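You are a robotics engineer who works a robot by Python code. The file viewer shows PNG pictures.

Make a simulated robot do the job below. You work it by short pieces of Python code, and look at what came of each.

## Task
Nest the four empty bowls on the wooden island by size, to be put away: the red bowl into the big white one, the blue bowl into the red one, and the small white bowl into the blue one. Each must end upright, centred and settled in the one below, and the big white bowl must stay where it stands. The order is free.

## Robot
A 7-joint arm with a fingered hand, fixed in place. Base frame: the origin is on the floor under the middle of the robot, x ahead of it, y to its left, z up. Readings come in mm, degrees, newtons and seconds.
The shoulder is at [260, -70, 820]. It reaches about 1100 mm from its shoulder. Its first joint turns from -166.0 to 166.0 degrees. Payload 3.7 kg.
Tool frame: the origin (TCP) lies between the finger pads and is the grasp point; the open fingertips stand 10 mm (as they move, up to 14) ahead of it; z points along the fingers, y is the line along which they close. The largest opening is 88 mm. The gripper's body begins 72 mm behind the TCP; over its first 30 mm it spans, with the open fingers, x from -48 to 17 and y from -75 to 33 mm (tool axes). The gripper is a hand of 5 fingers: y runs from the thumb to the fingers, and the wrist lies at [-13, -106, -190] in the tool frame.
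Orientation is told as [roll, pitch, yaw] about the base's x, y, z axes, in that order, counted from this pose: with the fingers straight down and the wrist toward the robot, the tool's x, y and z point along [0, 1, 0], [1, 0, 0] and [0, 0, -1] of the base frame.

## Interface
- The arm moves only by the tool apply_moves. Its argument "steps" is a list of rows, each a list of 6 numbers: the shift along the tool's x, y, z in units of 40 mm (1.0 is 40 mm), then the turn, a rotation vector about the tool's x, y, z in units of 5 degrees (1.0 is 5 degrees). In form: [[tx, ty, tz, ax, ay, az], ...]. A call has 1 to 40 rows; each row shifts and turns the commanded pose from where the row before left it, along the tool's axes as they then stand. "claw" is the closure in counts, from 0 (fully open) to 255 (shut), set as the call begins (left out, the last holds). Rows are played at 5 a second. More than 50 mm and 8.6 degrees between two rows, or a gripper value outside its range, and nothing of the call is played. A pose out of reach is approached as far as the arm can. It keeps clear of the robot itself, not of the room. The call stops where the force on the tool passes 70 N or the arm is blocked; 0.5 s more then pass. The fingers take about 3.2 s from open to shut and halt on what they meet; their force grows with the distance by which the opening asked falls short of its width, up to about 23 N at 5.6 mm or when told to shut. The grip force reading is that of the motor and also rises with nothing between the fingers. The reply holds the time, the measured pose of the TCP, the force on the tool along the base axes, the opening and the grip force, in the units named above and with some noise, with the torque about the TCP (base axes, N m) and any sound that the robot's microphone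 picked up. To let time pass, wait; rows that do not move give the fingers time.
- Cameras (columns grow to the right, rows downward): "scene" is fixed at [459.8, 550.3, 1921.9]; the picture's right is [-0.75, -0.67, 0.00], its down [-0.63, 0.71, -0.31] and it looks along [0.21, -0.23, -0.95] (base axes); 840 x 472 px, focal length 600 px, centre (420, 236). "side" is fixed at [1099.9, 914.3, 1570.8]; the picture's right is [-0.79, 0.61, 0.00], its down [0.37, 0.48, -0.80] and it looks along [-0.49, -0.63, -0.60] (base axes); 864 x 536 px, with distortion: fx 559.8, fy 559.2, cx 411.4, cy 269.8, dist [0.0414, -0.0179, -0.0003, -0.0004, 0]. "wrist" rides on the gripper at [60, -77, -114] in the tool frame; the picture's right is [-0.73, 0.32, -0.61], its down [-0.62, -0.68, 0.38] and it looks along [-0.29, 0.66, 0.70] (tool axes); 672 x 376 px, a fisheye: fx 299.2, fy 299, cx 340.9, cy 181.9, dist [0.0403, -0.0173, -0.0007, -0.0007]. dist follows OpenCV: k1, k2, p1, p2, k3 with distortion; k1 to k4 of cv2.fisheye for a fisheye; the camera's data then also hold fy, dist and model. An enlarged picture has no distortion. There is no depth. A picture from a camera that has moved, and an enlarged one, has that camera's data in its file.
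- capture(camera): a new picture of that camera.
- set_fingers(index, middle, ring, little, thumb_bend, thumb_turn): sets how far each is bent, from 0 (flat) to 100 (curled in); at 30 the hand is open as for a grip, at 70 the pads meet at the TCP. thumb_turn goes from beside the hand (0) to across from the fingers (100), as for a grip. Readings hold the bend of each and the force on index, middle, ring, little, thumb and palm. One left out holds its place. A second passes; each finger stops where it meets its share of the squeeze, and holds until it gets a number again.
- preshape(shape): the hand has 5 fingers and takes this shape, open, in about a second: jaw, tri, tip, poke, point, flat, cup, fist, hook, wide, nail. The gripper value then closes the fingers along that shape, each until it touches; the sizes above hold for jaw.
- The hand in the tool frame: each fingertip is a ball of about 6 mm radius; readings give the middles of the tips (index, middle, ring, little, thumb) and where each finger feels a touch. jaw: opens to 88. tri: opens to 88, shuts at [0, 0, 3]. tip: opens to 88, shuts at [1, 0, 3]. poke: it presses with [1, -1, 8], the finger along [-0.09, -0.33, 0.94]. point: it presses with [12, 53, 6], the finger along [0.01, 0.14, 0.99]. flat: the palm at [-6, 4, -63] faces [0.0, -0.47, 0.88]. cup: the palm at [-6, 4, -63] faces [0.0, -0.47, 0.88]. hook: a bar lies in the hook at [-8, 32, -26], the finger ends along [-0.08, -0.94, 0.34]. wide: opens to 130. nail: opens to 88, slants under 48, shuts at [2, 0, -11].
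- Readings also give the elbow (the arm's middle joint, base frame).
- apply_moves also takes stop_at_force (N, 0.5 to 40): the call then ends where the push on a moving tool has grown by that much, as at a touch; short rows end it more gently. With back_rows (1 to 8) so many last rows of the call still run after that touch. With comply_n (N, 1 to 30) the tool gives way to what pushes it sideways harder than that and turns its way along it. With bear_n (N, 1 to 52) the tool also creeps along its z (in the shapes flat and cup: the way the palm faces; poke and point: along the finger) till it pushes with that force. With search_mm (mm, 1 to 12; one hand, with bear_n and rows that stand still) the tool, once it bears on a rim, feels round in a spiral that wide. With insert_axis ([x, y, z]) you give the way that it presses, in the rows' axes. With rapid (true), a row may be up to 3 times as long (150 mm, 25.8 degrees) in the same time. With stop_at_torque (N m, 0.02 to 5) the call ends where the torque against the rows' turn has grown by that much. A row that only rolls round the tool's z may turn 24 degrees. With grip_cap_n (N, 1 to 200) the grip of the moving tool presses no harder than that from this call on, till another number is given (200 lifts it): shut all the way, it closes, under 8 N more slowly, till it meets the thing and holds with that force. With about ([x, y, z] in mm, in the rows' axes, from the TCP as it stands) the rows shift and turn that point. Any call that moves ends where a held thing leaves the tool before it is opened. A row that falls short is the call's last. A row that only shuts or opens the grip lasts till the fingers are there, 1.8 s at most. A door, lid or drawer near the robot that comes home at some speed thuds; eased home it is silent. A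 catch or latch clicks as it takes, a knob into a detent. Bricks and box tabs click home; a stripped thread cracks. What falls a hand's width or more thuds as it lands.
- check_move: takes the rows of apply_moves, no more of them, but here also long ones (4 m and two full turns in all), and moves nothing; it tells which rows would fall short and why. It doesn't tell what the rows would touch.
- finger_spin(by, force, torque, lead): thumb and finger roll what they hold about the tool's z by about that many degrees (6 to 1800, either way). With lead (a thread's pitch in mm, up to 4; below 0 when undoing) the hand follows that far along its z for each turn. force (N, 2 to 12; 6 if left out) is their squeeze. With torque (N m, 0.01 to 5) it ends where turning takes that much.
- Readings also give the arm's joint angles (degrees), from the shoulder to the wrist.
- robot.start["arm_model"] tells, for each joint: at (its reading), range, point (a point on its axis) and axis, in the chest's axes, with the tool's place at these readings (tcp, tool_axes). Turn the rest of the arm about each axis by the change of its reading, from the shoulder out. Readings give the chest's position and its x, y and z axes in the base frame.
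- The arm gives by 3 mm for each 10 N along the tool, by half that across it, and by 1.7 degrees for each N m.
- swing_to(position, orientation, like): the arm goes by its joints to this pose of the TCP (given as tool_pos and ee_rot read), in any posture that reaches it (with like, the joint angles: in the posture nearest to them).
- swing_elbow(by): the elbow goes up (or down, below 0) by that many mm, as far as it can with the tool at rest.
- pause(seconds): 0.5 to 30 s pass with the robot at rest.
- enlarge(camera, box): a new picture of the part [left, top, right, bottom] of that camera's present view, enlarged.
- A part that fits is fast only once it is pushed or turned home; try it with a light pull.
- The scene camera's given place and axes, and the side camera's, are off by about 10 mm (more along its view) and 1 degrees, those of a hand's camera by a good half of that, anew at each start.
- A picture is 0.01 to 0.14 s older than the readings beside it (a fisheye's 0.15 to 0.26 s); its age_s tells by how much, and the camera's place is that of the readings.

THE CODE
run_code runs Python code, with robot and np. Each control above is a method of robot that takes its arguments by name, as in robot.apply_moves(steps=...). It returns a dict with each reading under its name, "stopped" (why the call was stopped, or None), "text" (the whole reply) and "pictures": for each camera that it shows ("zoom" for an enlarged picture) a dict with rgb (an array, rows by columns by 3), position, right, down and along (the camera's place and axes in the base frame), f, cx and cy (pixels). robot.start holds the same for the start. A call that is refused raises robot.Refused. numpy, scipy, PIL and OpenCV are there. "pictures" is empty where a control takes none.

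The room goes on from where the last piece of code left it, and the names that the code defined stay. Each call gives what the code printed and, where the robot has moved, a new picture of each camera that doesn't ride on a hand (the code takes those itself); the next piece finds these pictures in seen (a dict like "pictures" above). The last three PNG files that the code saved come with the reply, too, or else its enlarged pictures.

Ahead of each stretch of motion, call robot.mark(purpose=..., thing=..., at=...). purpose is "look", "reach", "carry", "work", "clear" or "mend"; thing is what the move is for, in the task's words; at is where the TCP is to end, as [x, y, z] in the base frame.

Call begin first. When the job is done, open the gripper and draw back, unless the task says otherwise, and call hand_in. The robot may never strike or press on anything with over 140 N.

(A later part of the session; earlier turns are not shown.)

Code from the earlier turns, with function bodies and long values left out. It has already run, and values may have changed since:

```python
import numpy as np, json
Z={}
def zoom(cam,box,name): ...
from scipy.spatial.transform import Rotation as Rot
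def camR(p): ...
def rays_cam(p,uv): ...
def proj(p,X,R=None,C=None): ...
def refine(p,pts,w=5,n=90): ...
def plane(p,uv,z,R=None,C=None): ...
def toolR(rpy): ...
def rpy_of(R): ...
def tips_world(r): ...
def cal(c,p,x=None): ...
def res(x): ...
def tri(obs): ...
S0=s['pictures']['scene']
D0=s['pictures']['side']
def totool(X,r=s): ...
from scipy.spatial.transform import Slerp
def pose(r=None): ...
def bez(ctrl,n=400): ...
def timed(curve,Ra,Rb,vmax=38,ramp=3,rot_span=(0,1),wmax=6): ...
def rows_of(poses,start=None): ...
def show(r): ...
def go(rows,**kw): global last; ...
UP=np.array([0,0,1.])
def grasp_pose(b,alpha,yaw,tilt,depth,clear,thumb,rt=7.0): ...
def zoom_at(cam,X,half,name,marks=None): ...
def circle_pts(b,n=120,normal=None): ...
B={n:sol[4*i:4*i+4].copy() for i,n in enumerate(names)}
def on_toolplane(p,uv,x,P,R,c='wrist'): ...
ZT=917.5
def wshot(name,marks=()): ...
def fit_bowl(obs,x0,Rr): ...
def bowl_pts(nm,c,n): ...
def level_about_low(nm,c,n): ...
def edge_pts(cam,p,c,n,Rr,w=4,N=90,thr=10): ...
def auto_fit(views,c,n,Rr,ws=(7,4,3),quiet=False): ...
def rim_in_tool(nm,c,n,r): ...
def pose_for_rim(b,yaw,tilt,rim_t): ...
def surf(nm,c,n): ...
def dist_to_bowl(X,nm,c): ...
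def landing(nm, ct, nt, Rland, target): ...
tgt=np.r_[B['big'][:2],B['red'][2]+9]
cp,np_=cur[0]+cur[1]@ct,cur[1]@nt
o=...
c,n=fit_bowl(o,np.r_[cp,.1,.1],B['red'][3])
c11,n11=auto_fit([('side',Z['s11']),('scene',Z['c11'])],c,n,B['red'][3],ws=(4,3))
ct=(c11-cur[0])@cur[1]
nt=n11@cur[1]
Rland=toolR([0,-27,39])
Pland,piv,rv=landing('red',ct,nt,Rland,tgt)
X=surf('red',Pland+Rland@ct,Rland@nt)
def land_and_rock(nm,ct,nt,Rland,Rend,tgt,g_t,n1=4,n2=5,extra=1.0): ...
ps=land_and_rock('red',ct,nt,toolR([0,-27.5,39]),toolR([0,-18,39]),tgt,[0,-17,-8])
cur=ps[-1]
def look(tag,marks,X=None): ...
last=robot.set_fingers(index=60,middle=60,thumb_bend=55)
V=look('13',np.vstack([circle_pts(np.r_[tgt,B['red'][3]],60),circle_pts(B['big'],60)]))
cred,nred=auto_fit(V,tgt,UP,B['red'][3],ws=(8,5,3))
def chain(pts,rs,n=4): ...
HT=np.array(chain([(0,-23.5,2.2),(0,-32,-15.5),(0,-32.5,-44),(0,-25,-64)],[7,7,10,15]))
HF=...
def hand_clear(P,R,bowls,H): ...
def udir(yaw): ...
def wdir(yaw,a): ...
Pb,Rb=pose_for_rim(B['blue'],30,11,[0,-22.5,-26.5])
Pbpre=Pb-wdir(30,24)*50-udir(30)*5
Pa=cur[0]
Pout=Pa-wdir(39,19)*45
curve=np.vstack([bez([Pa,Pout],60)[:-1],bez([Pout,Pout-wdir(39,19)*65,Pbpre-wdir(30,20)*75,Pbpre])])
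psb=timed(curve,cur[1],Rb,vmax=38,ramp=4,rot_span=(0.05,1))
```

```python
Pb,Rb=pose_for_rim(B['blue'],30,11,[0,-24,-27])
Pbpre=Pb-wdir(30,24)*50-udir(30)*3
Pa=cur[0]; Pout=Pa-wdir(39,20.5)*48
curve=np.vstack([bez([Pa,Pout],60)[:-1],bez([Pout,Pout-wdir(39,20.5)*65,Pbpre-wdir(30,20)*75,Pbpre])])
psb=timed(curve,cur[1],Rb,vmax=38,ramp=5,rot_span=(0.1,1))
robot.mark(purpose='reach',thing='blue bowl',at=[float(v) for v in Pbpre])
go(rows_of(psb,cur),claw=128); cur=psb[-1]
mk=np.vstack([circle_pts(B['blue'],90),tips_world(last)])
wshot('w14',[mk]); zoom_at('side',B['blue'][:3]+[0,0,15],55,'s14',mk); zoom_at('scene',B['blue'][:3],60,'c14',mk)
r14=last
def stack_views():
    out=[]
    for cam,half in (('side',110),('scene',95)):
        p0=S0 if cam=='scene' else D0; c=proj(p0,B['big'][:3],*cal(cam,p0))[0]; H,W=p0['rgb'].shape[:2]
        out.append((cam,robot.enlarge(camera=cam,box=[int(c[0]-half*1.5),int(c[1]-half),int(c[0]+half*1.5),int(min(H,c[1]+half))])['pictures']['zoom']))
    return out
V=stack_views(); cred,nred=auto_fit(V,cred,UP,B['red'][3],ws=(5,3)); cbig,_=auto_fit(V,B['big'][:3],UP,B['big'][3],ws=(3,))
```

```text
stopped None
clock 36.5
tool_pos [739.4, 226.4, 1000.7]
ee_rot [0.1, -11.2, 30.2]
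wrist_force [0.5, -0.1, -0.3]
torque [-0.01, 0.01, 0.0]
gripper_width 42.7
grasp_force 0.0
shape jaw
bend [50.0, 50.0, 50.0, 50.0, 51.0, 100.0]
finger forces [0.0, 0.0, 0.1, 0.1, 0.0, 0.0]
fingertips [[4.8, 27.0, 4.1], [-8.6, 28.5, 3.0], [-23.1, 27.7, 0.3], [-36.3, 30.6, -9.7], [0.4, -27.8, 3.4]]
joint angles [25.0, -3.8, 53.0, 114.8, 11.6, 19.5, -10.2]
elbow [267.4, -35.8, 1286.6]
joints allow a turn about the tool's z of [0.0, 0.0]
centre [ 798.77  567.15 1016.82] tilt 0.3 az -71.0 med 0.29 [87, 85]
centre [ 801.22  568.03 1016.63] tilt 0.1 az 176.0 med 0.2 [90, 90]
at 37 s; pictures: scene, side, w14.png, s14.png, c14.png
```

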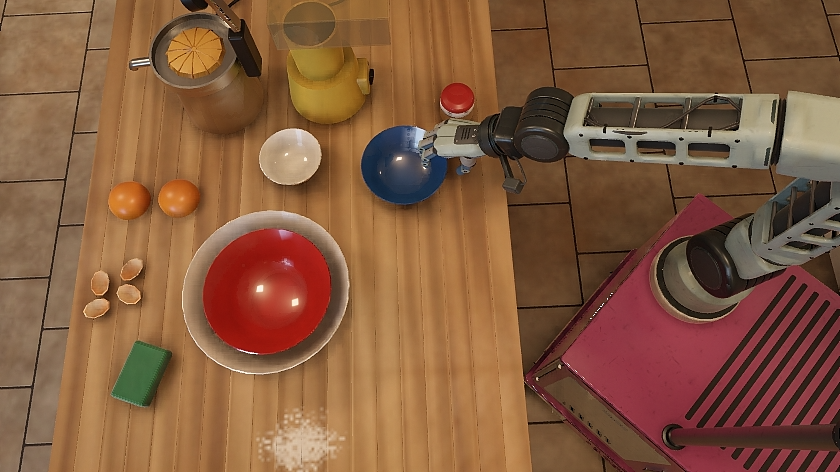

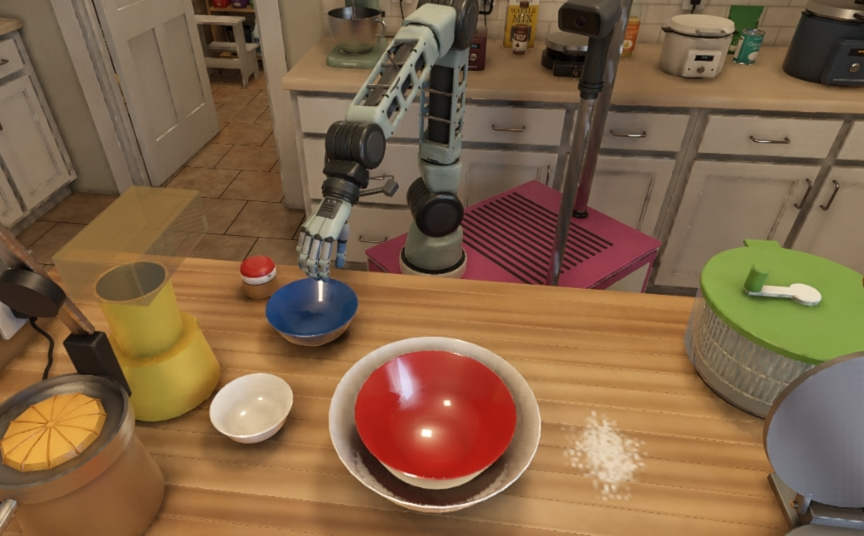

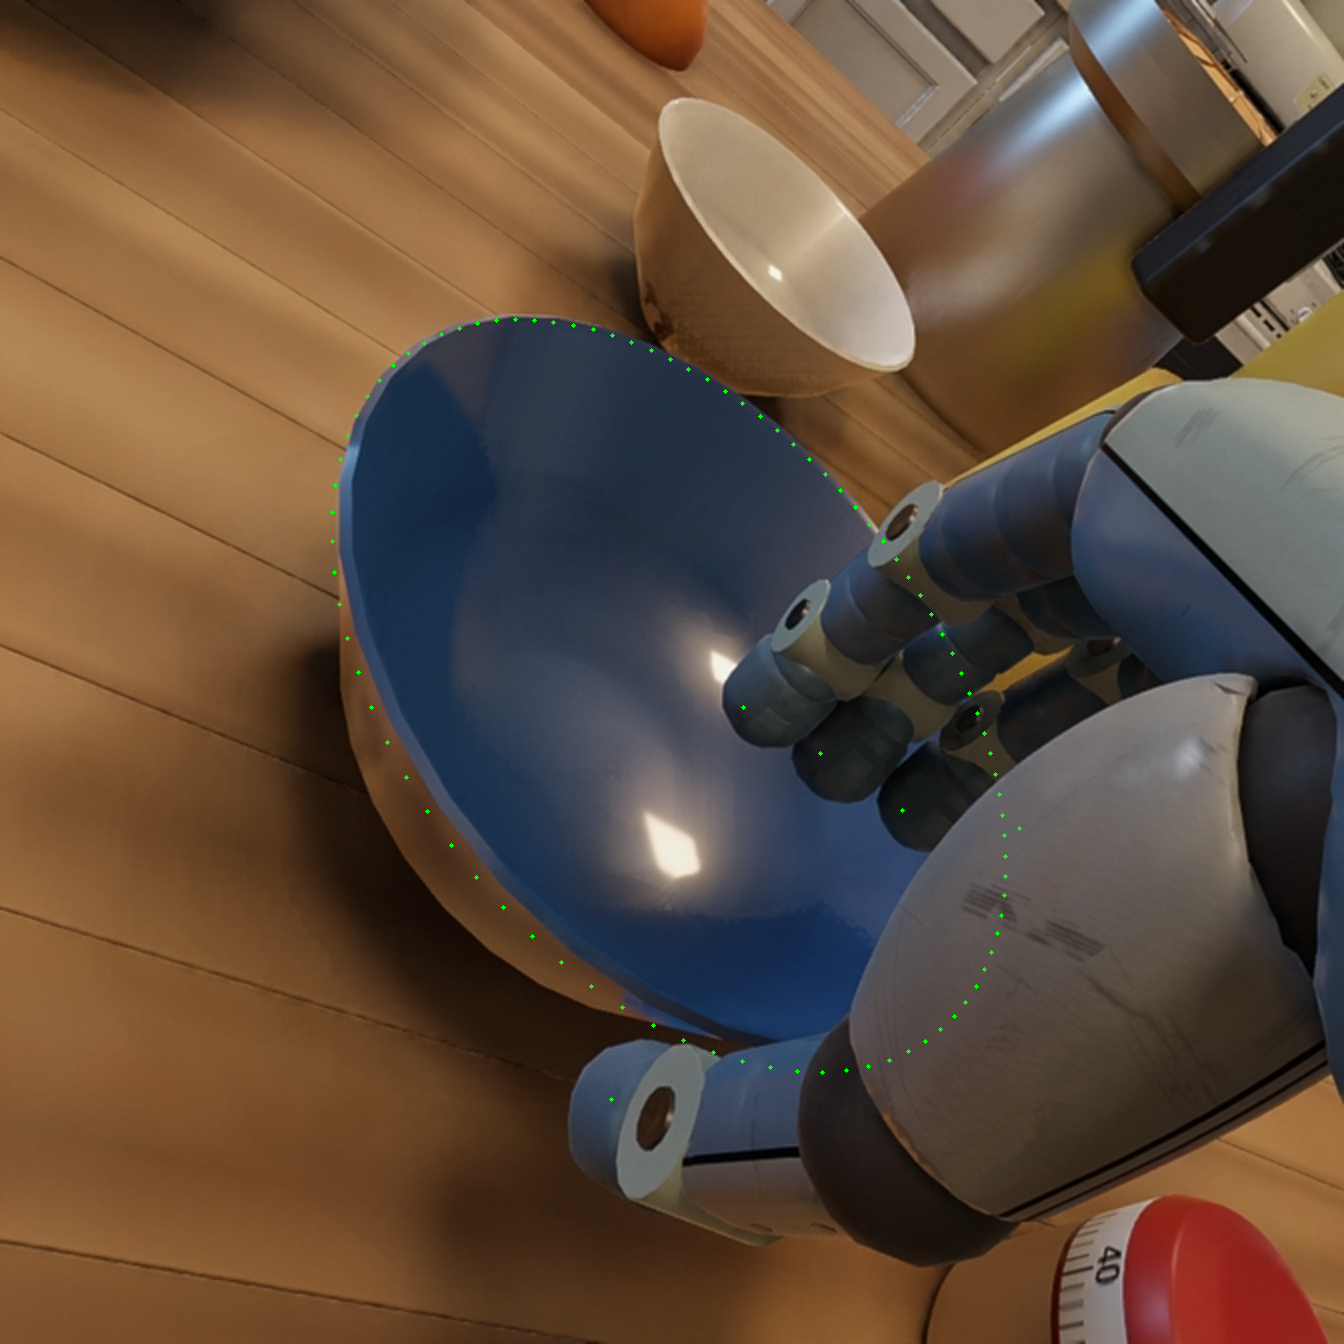

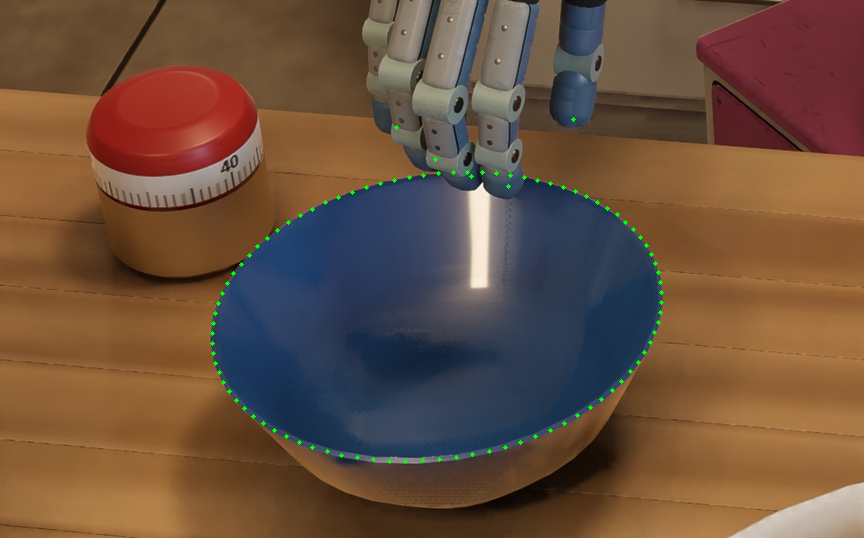

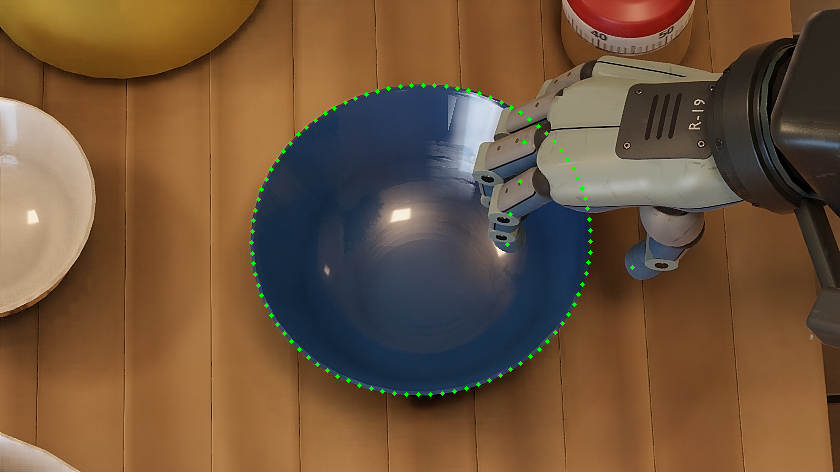

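```python
print(cur[0],Pb)
cur=((cur[0]+np.array(last['tool_pos']))/2,cur[1])
Pb,Rb=pose_for_rim(B['blue'],30,12,[0,-24.8,-29])
robot.mark(purpose='reach',thing='blue bowl',at=[float(v) for v in Pb])
ps=timed(bez([cur[0],cur[0]+wdir(30,24)*30,Pb]),cur[1],Rb,vmax=14,ramp=2)
go(rows_of(ps,cur),claw=145); cur=ps[-1]
if last['stopped'] is None and max(last['finger forces'])<1.5:
    last=robot.set_fingers(index=81,middle=82,thumb_bend=79); show(last)
    last=robot.pause(seconds=0.8); show(last)
mk=np.vstack([circle_pts(B['blue'],90),tips_world(last)])
wshot('w15',[mk]); zoom_at('side',B['blue'][:3],55,'s15',mk); zoom_at('scene',B['blue'][:3],60,'c15',mk);
```

```text
[ 739.21  224.13 1001.62] [759.42 235.8  955.95]
stopped None
clock 38.1
tool_pos [758.7, 237.2, 955.5]
ee_rot [0.3, -11.7, 30.2]
wrist_force [-0.6, -0.3, -0.1]
torque [0.02, 0.03, -0.03]
gripper_width 38.3
grasp_force 0.1
shape jaw
bend [53.0, 53.0, 52.0, 53.0, 52.0, 100.0]
finger forces [0.1, 0.1, 0.1, 0.0, 0.0, 0.0]
fingertips [[5.2, 24.9, 2.5], [-9.2, 25.3, 2.4], [-22.7, 26.2, 0.3], [-35.9, 26.1, -9.3], [-0.2, -25.3, 1.8]]
joint angles [21.3, 3.8, 53.7, 116.8, -15.8, 12.6, 14.6]
elbow [322.6, -57.9, 1287.1]
joints allow a turn about the tool's z of [0.0, 0.0]
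stopped None
clock 39.2
tool_pos [758.8, 237.1, 955.3]
ee_rot [0.2, -11.7, 30.3]
wrist_force [-0.7, 0.7, 0.2]
mean force [-0.35, 0.03, -0.12]
torque [-0.02, -0.03, 0.04]
gripper_width 0.0
grasp_force 18.1
shape fingers
bend [71.0, 71.0, 52.0, 53.0, 74.0, 100.0]
finger forces [7.5, 10.4, 0.0, 0.0, 18.0, 0.1]
fingertips [[3.6, 7.6, -0.7], [-5.3, 8.3, -3.1], [-22.7, 26.2, 0.3], [-35.9, 26.1, -9.3], [3.0, -2.6, 0.5]]
touch [[3.9, 5.2, 0.1], [-2.8, 5.4, 1.7], None, None, [2.0, 2.1, 0.2]]
joint angles [21.4, 3.8, 53.7, 116.8, -15.7, 12.6, 14.5]
elbow [322.6, -57.9, 1287.1]
stopped None
clock 40.0
tool_pos [758.7, 236.9, 955.3]
ee_rot [0.2, -11.7, 30.2]
wrist_force [-0.4, -0.3, -0.5]
mean force [-0.54, -0.03, -0.02]
torque [0.02, 0.03, -0.01]
gripper_width 0.0
grasp_force 18.9
shape fingers
bend [71.0, 71.0, 52.0, 53.0, 74.0, 100.0]
finger forces [8.0, 10.8, 0.0, 0.0, 18.6, 0.0]
fingertips [[3.6, 7.6, -0.7], [-5.3, 8.3, -3.1], [-22.7, 26.2, 0.3], [-35.9, 26.1, -9.3], [3.0, -2.6, 0.5]]
touch [[3.9, 6.0, 0.2], [-3.3, 5.7, 2.2], None, None, [2.3, 2.2, 0.3]]
joint angles [21.3, 3.7, 53.7, 116.8, -15.7, 12.6, 14.6]
elbow [322.6, -57.9, 1287.1]
at 40 s; pictures: scene, side, w15.png, s15.png, c15.png
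```

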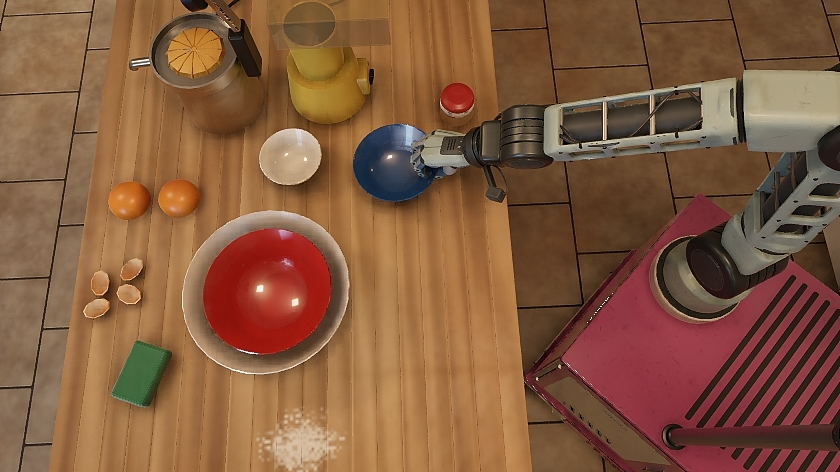

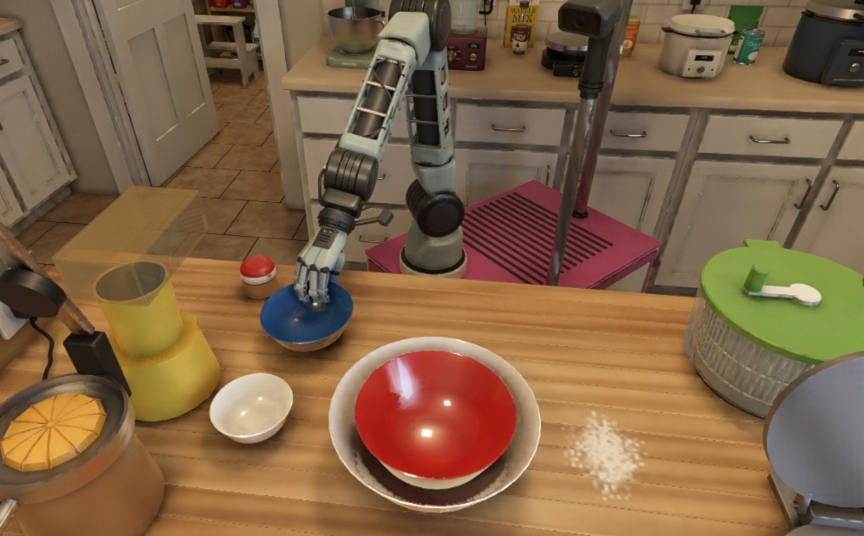

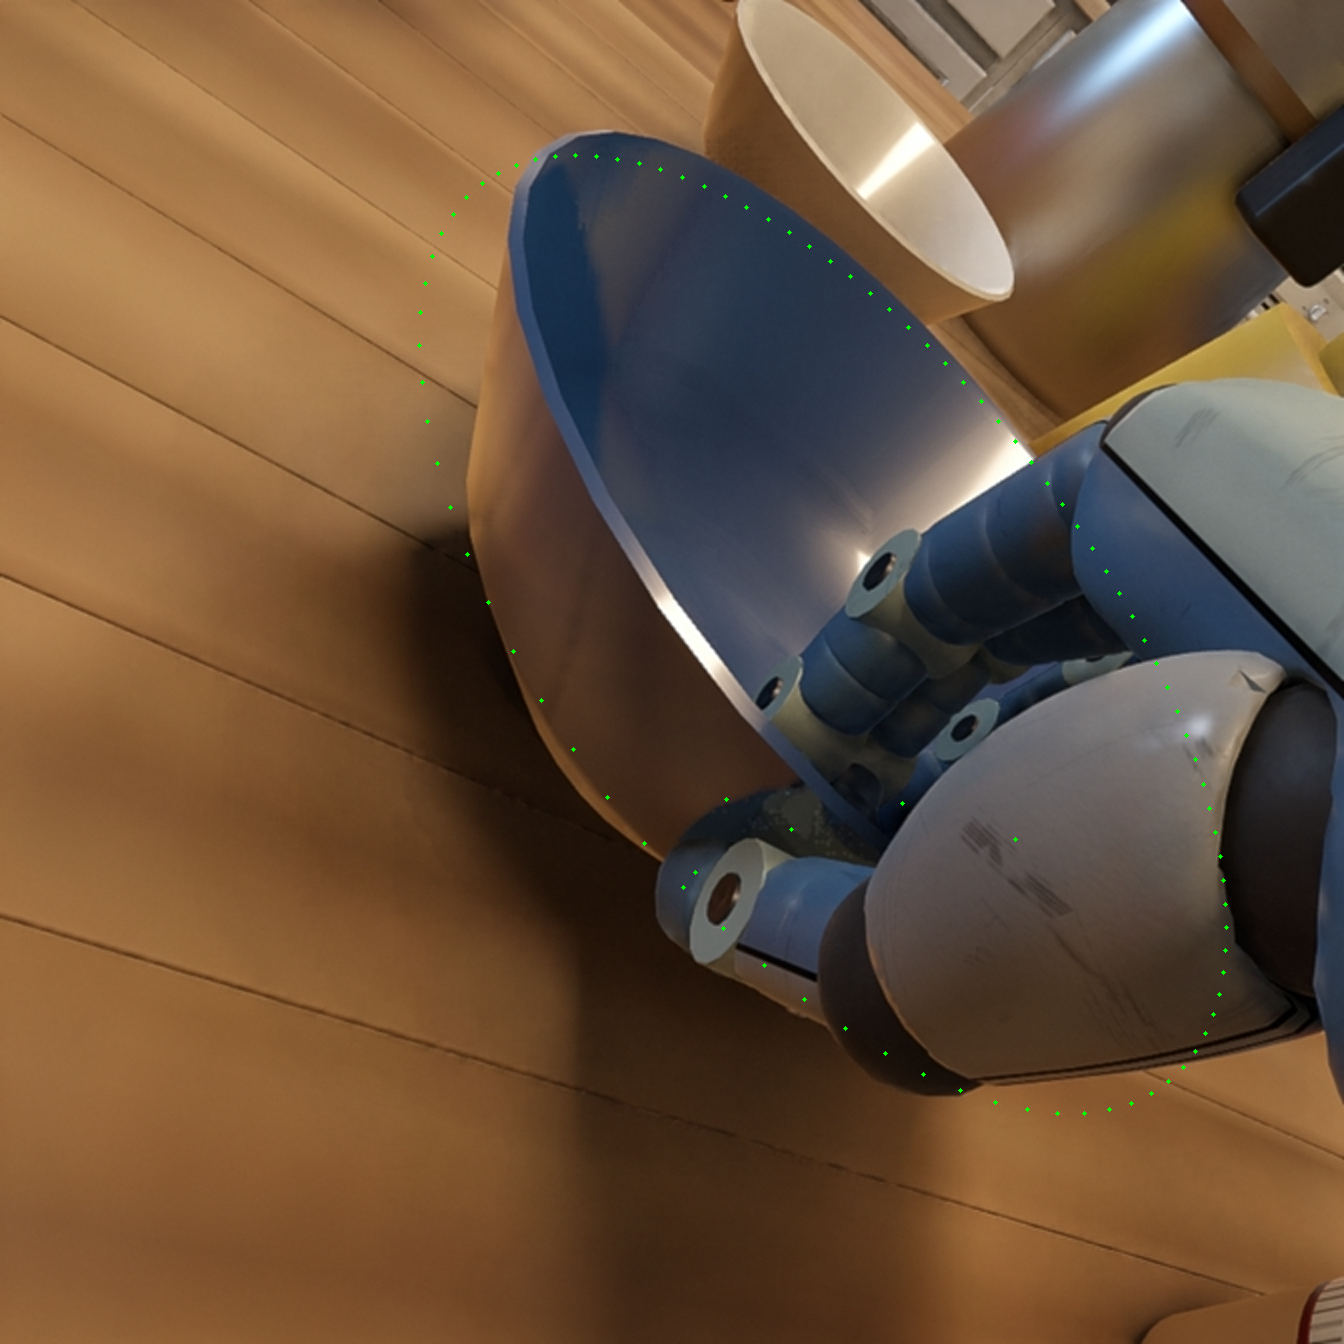

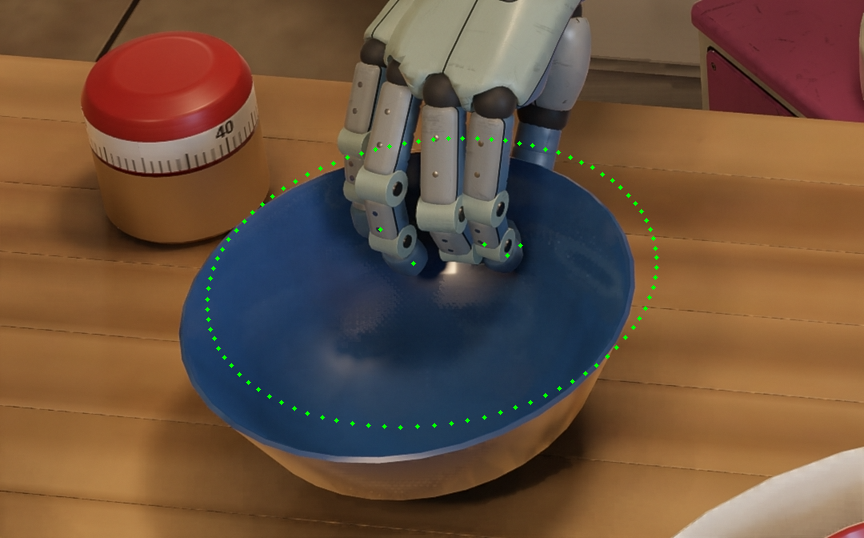

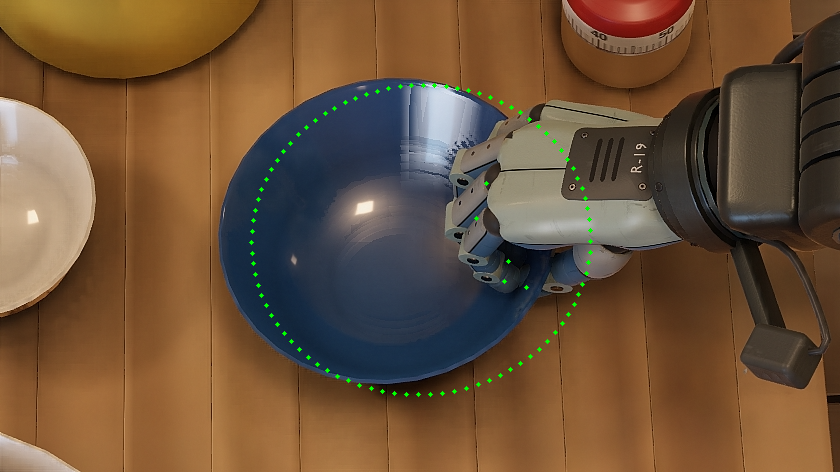

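```python
robot.mark(purpose='mend',thing='blue bowl',at=[float(v) for v in Pb])
last=robot.set_fingers(index=81,middle=82,thumb_bend=58); show(last)
if last['bend'][0]<77:
    last=robot.set_fingers(index=81,middle=82); show(last)
mk=np.vstack([circle_pts(B['blue'],90),tips_world(last)])
wshot('w16',[mk]);
```

```text
stopped None
clock 41.3
tool_pos [758.9, 236.9, 955.5]
ee_rot [0.2, -11.6, 30.2]
wrist_force [0.8, 0.0, 0.2]
mean force [0.43, 0.24, -0.14]
torque [0.01, -0.01, 0.0]
gripper_width 5.2
grasp_force 0.7
shape fingers
bend [81.0, 77.0, 52.0, 53.0, 55.0, 100.0]
finger forces [1.3, 0.1, 0.0, 0.0, 0.4, 0.0]
fingertips [[3.2, -10.7, -13.6], [-8.3, -2.3, -10.3], [-22.7, 26.2, 0.3], [-35.9, 26.1, -9.3], [0.3, -23.3, 3.3]]
touch [[6.3, -15.6, -7.6], None, None, None, [0.4, -16.8, 1.5]]
joint angles [21.3, 3.8, 53.7, 116.8, -15.8, 12.7, 14.6]
elbow [322.6, -57.9, 1287.1]
at 41 s; pictures: scene, side, w16.png
```

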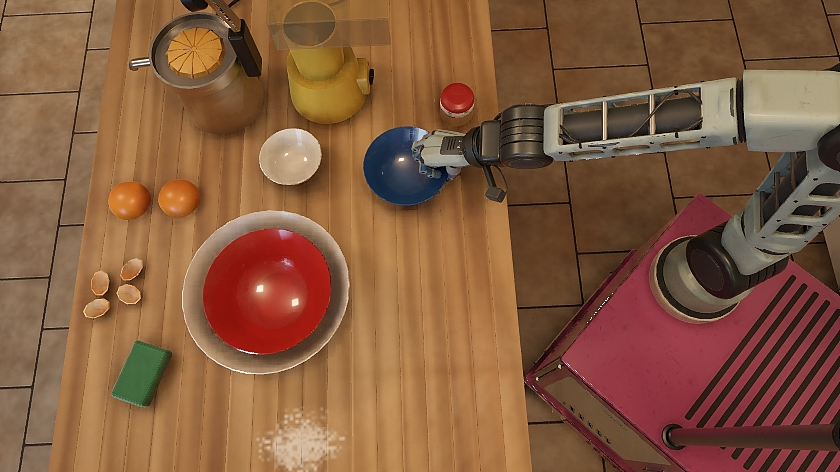

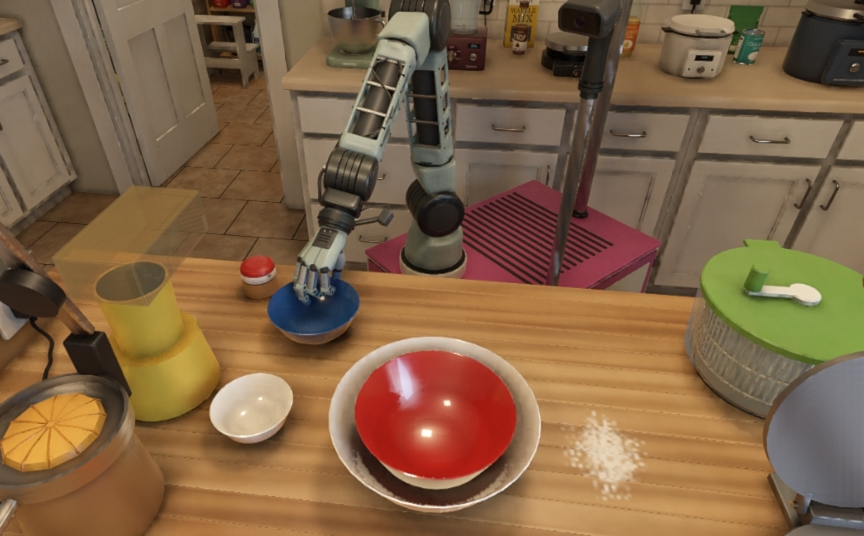

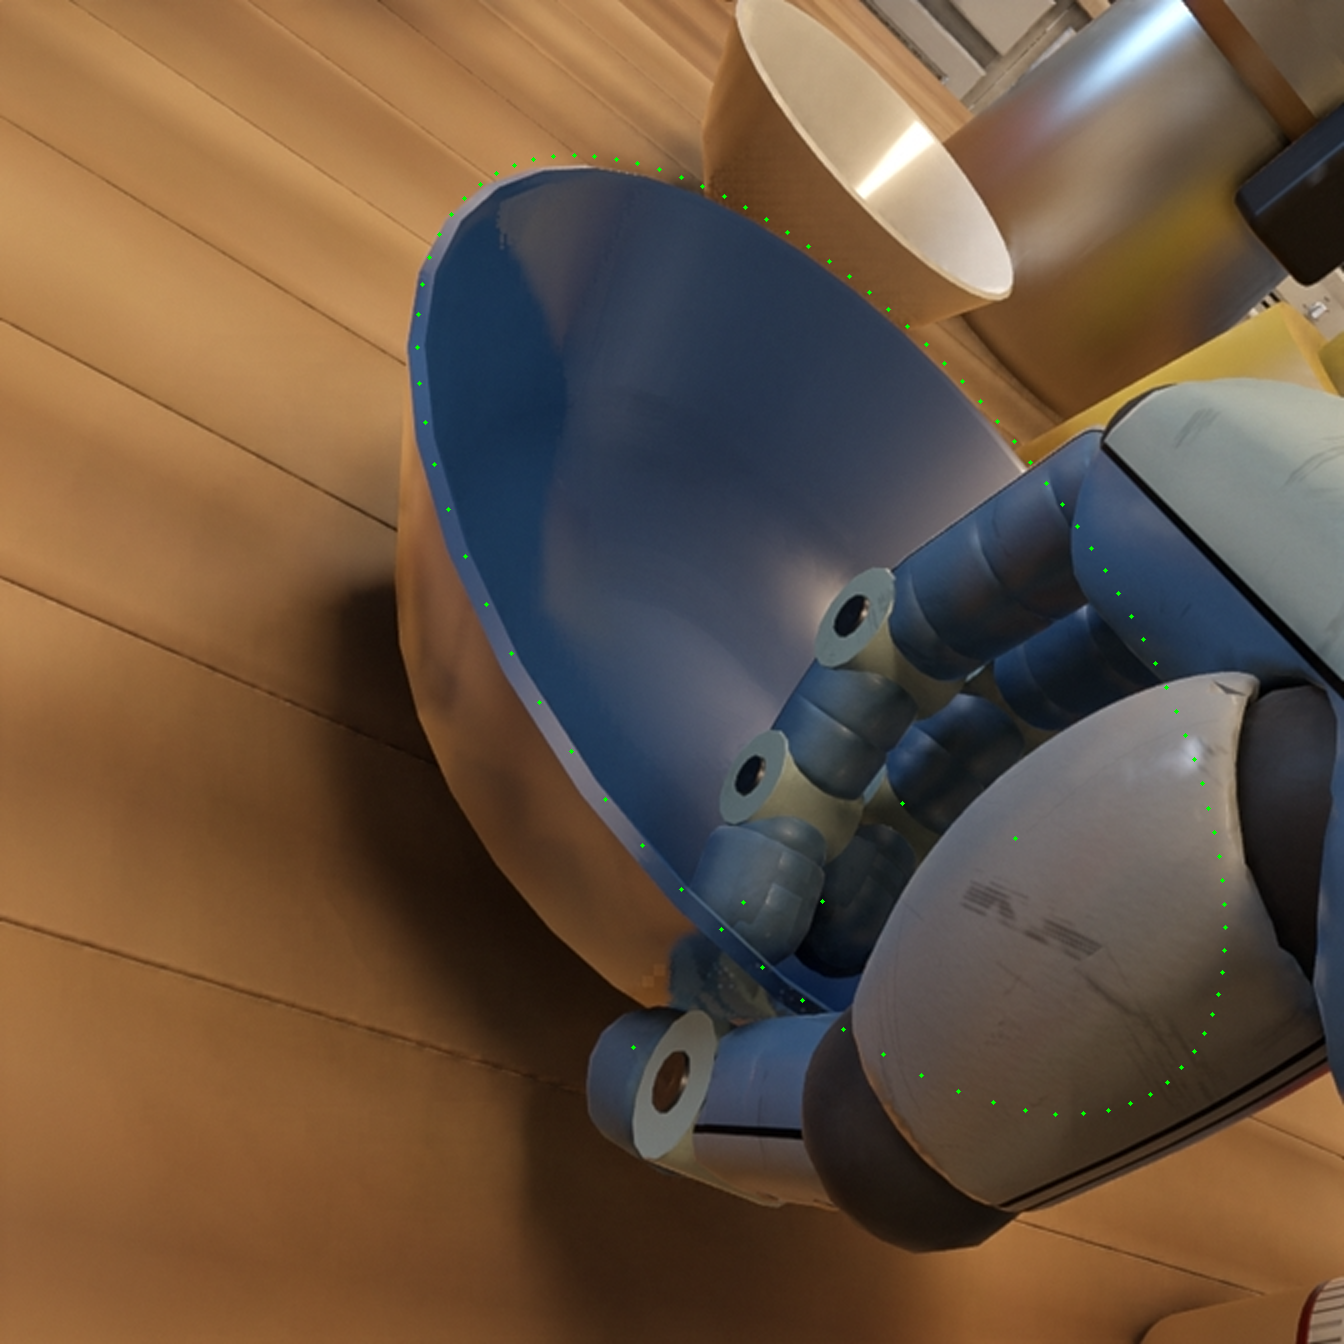

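```python
last=robot.set_fingers(middle=82,thumb_bend=78); show(last)
```

```text
stopped None
clock 42.2
tool_pos [759.1, 234.9, 956.3]
ee_rot [0.3, -12.1, 30.1]
wrist_force [-2.1, -1.1, 2.5]
mean force [-0.71, -0.86, 1.72]
torque [0.13, -0.13, -0.08]
gripper_width 6.0
grasp_force 13.2
shape fingers
bend [81.0, 82.0, 52.0, 53.0, 68.0, 100.0]
finger forces [12.9, 0.1, 0.1, 0.0, 13.2, 0.0]
fingertips [[3.2, -10.7, -13.6], [-8.5, -10.3, -17.9], [-22.7, 26.2, 0.3], [-35.9, 26.1, -9.3], [0.2, -21.4, 3.8]]
touch [[5.6, -15.8, -7.9], None, None, None, [0.8, -21.3, -24.6]]
joint angles [21.5, 3.6, 53.8, 116.9, -15.4, 12.3, 14.4]
elbow [325.0, -54.8, 1283.5]
at 42 s; pictures: scene, side
```

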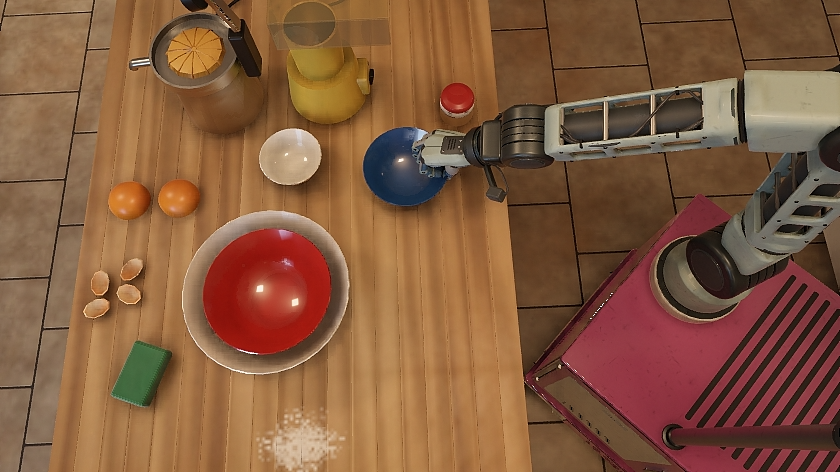

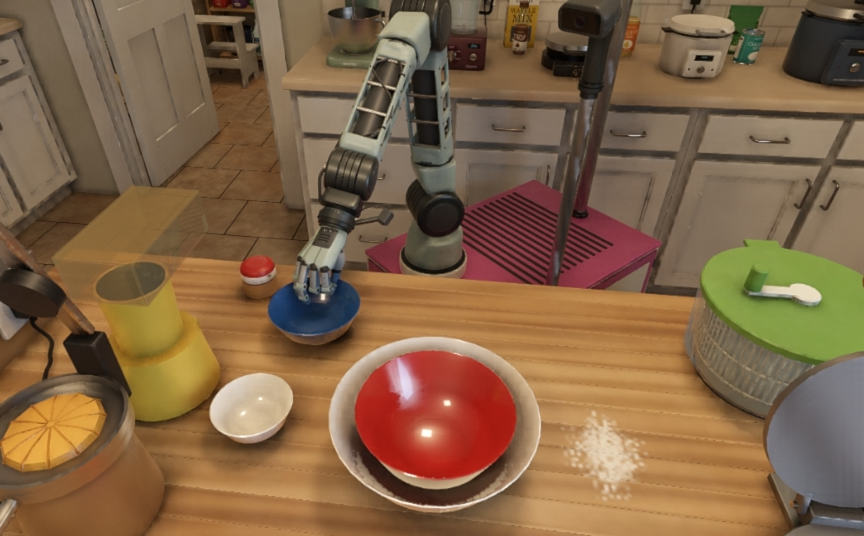

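```python
last=robot.set_fingers(thumb_bend=81); show(last)
if last['finger forces'][4]>13:
    Pl=Pb+[0,2,50]
    robot.mark(purpose='carry',thing='blue bowl',at=[float(v) for v in Pl])
    Rl=toolR([0,-15,30])
    go(rows_of(timed(bez([Pb,Pl]),Rb,Rl,vmax=15,ramp=2),cur)); cur=(Pl,Rl)
    bl=B['blue']+[-3,3,42,0]
    wshot('w17',[circle_pts(bl),tips_world(last)])
    zoom_at('side',bl[:3]-[0,0,20],60,'s17',circle_pts(bl,60)); zoom_at('scene',bl[:3],65,'c17',circle_pts(bl,60));
```

```text
stopped None
clock 43.1
tool_pos [759.1, 234.8, 956.0]
ee_rot [0.3, -11.8, 30.1]
wrist_force [0.7, -1.1, 2.3]
mean force [-0.65, -1.59, 2.74]
torque [0.1, -0.02, -0.03]
gripper_width 4.3
grasp_force 22.6
shape fingers
bend [80.0, 82.0, 52.0, 53.0, 67.0, 100.0]
finger forces [20.8, 1.7, 0.0, 0.0, 22.8, 0.0]
fingertips [[2.6, -9.2, -12.6], [-8.9, -8.4, -17.2], [-22.7, 26.2, 0.3], [-35.9, 26.1, -9.3], [1.4, -18.7, 3.7]]
touch [[5.7, -14.4, -8.0], [-11.4, -15.5, -14.5], None, None, [0.4, -19.3, -22.0]]
joint angles [21.5, 3.7, 53.8, 116.8, -15.4, 12.5, 14.4]
elbow [324.5, -60.3, 1285.3]
stopped None
clock 44.9
tool_pos [759.0, 236.4, 1006.3]
ee_rot [0.4, -14.8, 30.1]
wrist_force [-0.1, 0.0, -2.7]
torque [-0.09, 0.11, -0.02]
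gripper_width 3.9
grasp_force 17.4
shape fingers
bend [80.0, 81.0, 52.0, 53.0, 69.0, 100.0]
finger forces [10.9, 6.1, 0.0, 0.1, 17.9, 0.0]
fingertips [[3.6, -9.8, -12.2], [-6.8, -8.4, -16.4], [-22.7, 26.2, 0.3], [-35.9, 26.1, -9.3], [-0.4, -20.6, 3.4]]
touch [[7.0, -13.7, -7.1], [-9.9, -14.0, -14.3], None, None, [0.1, -15.9, 4.1]]
joint angles [26.1, -1.2, 55.7, 113.7, 4.8, 15.2, -3.9]
elbow [288.8, -46.2, 1287.1]
joints allow a turn about the tool's z of [0.0, 0.0]
at 45 s; pictures: scene, side, w17.png, s17.png, c17.png
```

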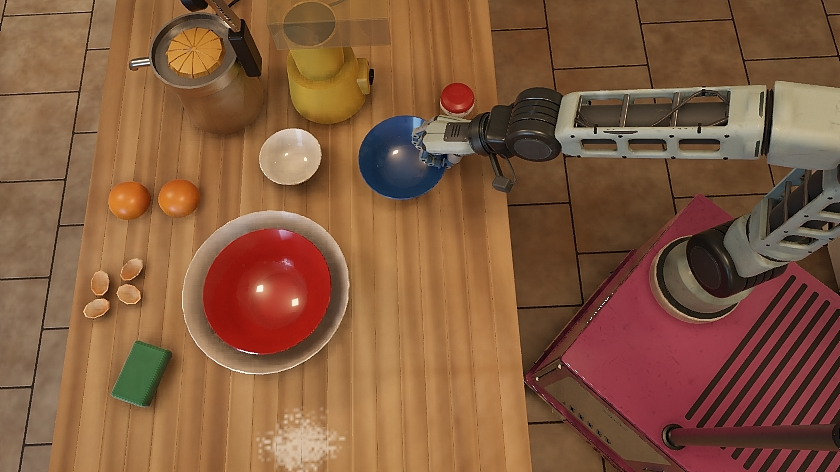

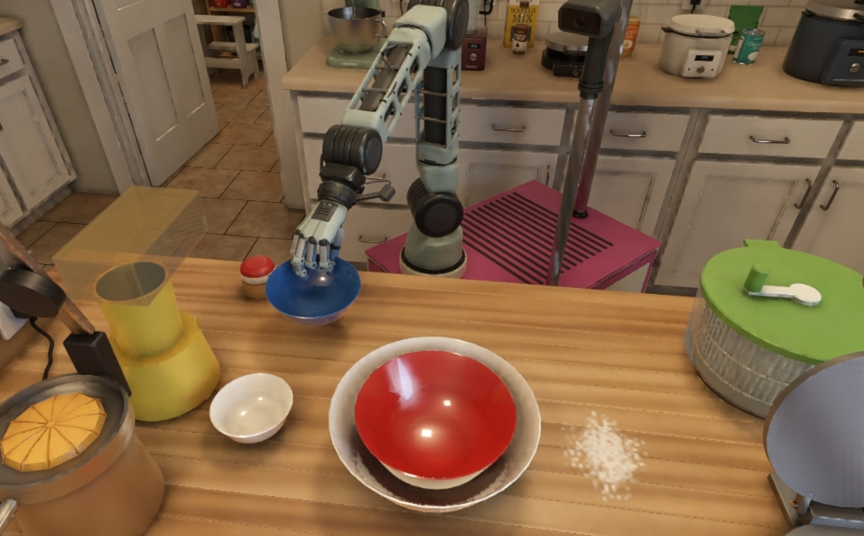

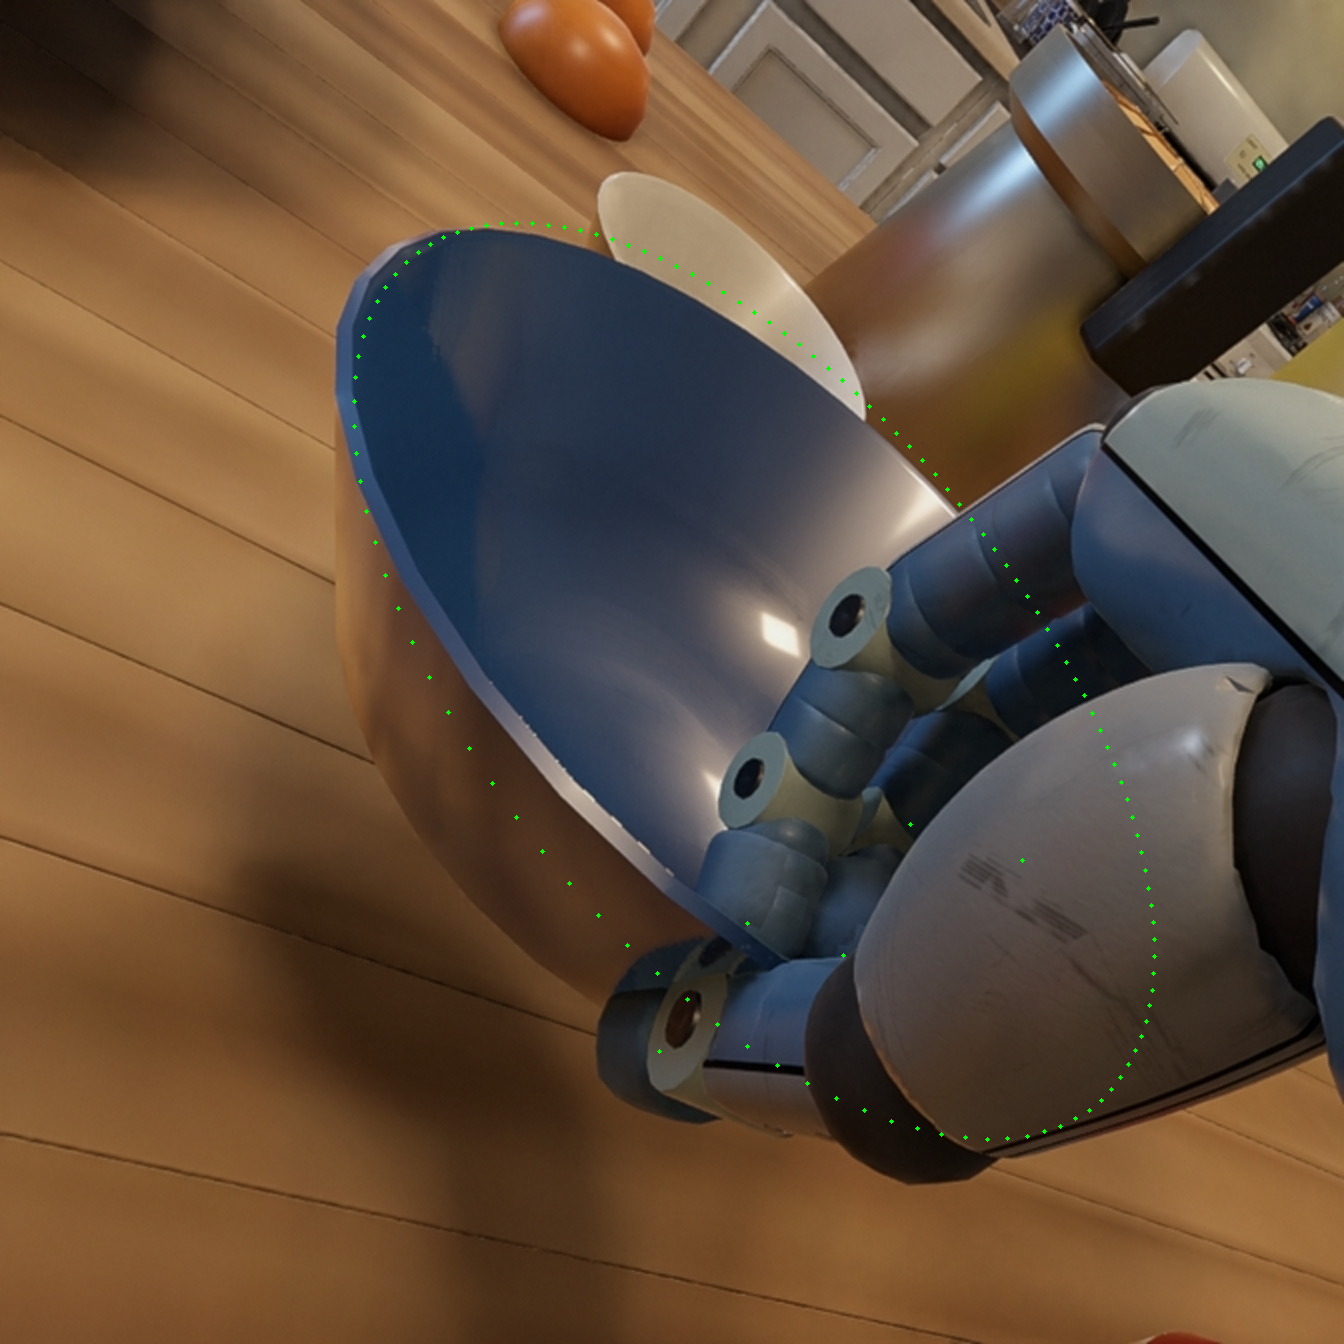

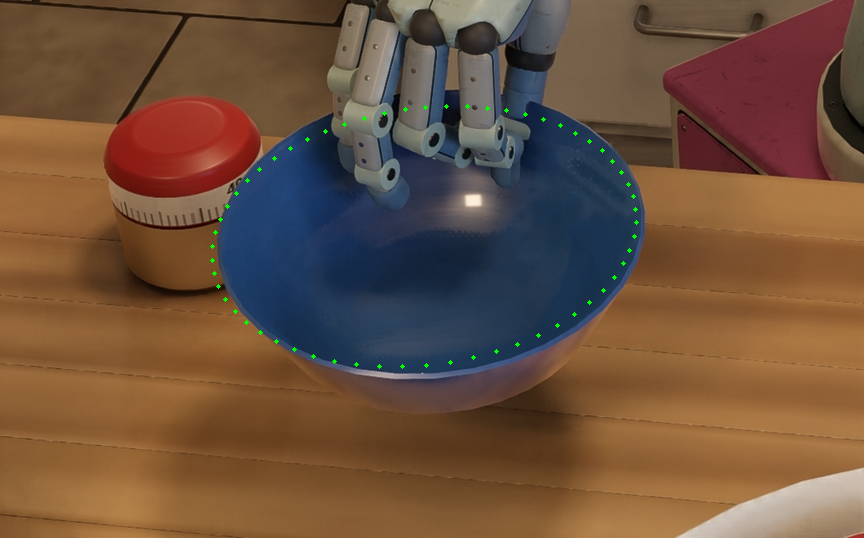

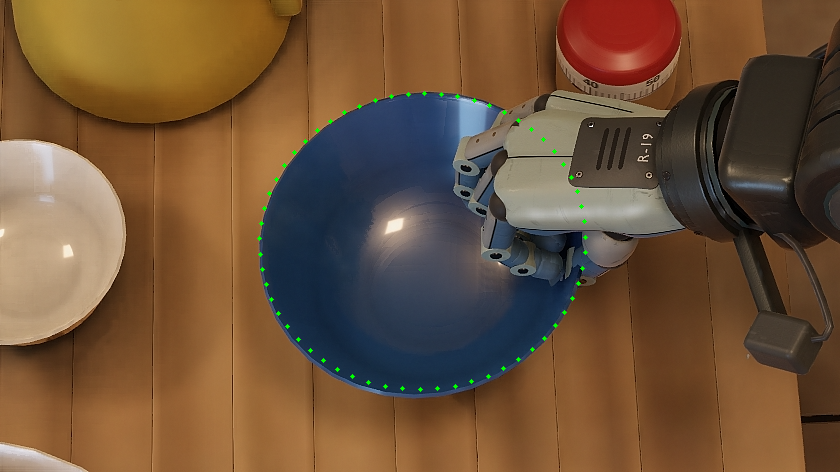

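```python
o=[('side',Z['s17'],[(219,245),(232,195),(270,150),(325,117),(450,90),(560,109),(615,150),(645,220),(620,285),(550,343),(420,379),(320,361),(250,315)]),
    ('scene',Z['c17'],[(260,250),(280,175),(340,114),(420,93),(485,102),(565,320),(500,380),(410,398),(330,376),(275,315)])]
c,n=fit_bowl(o,np.r_[bl[:3],.05,.05],B['blue'][3])
c17,n17=auto_fit([('side',Z['s17']),('scene',Z['c17'])],c,n,B['blue'][3],ws=(3,2.5))
print(rim_in_tool('blue',c17,n17,last),totool(c17,last),n17@toolR(last['ee_rot']))
ct=(c17-cur[0])@cur[1]; nt=n17@cur[1]
Rland=toolR([0,-15,30]); Hred=B['red'][2]-ZT; Hblue=B['blue'][2]-ZT
tgt=np.r_[cred[:2],cred[2]-Hred+10+Hblue]+2*udir(30)
Pland,piv,rv=landing('blue',ct,nt,Rland,tgt); print(tgt,Pland,np.degrees(np.linalg.norm(rv)))
Ph=Pland+[0,0,28]; Pa=cur[0]; hi=1140
ctrl=[Pa,np.r_[Pa[:2]+.03*(Ph-Pa)[:2],hi-50],np.r_[(.55*Pa+.45*Ph)[:2],hi-10],np.r_[Ph[:2],hi],Ph]
ps=timed(bez(ctrl),cur[1],Rland,vmax=30,ramp=4)
cl=[min(dist_to_bowl(surf('blue',P+R@ct,R@nt),nm,c).min() for nm,c in (('big',cbig),('red',cred))) for P,R in ps]
print(np.round(cl,0)); print([round(P[2]) for P,R in ps])
chk=robot.check_move(steps=rows_of(ps,cur))['text']; print(chk)
if min(cl[:-5])>22 and min(cl)>10 and 'every row is in reach' in chk and np.degrees(np.linalg.norm(rv))<10:
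    robot.mark(purpose='carry',thing='blue bowl',at=[float(v) for v in Ph])
    go(rows_of(ps,cur)); cur=ps[-1]
    cp,np_=cur[0]+cur[1]@ct,cur[1]@nt
    V=look('18',np.vstack([circle_pts(np.r_[cp,B['blue'][3]],60,normal=np_),circle_pts(np.r_[cred,B['red'][3]],60)]))
    print(cp); c18,n18=auto_fit(V,cp,np_,B['blue'][3],ws=(10,6,3))
```

```text
centre [ 793.36  264.18 1022.02] normal [0.01 0.09 1.  ] tilt 5.2 az 82.0 cost 0.65
centre [ 793.62  264.3  1022.58] tilt 4.8 az 86.0 med 0.18 [64, 70]
[ -0.52 -23.45 -27.21] [ 6.81 46.65 -4.47] [ 0.08  0.3  -0.95]
[800.5  568.15 998.82] [768.06 547.62 983.57] 4.8261450302295925
[101.  99.  96.  90.  78.  66.  55.  45.  47.  48.  47.  43.  40.  43.  36.  24.  19.  17.]
[1007, 1017, 1035, 1056, 1073, 1087, 1097, 1104, 1108, 1109, 1106, 1099, 1087, 1067, 1043, 1024, 1014, 1012]
every row is in reach
fingertips at the last pose, as now bent (base frame): [[755.0, 543.0, 1021.0], [761.0, 535.0, 1026.0], [801.0, 540.0, 1019.0], [806.0, 528.0, 1029.0], [752.0, 538.0, 1003.0]]
stopped None
clock 49.6
tool_pos [766.8, 549.2, 1014.5]
ee_rot [-0.1, -15.0, 30.1]
wrist_force [0.0, 0.2, -2.9]
torque [-0.06, 0.12, -0.01]
gripper_width 3.9
grasp_force 18.1
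shape fingers
bend [80.0, 82.0, 52.0, 53.0, 70.0, 100.0]
finger forces [12.3, 5.9, 0.0, 0.0, 19.1, 0.1]
fingertips [[3.6, -9.8, -12.2], [-7.3, -9.2, -18.4], [-22.7, 26.2, 0.3], [-35.9, 26.1, -9.3], [0.7, -19.8, 4.5]]
touch [[5.6, -14.1, -7.4], [-11.2, -15.2, -15.5], None, None, [0.1, -15.6, 4.6]]
joint angles [-25.3, 32.3, 47.0, 76.6, -68.8, 47.0, 63.0]
elbow [494.2, 75.4, 1200.6]
joints allow a turn about the tool's z of [90.0, -120.0]
[ 800.9   573.34 1029.48]
centre [ 809.38  570.93 1030.19] tilt 5.7 az 77.0 med 0.19 [78, 72]
at 50 s; pictures: scene, side, w18.png, s18.png, c18.png
```

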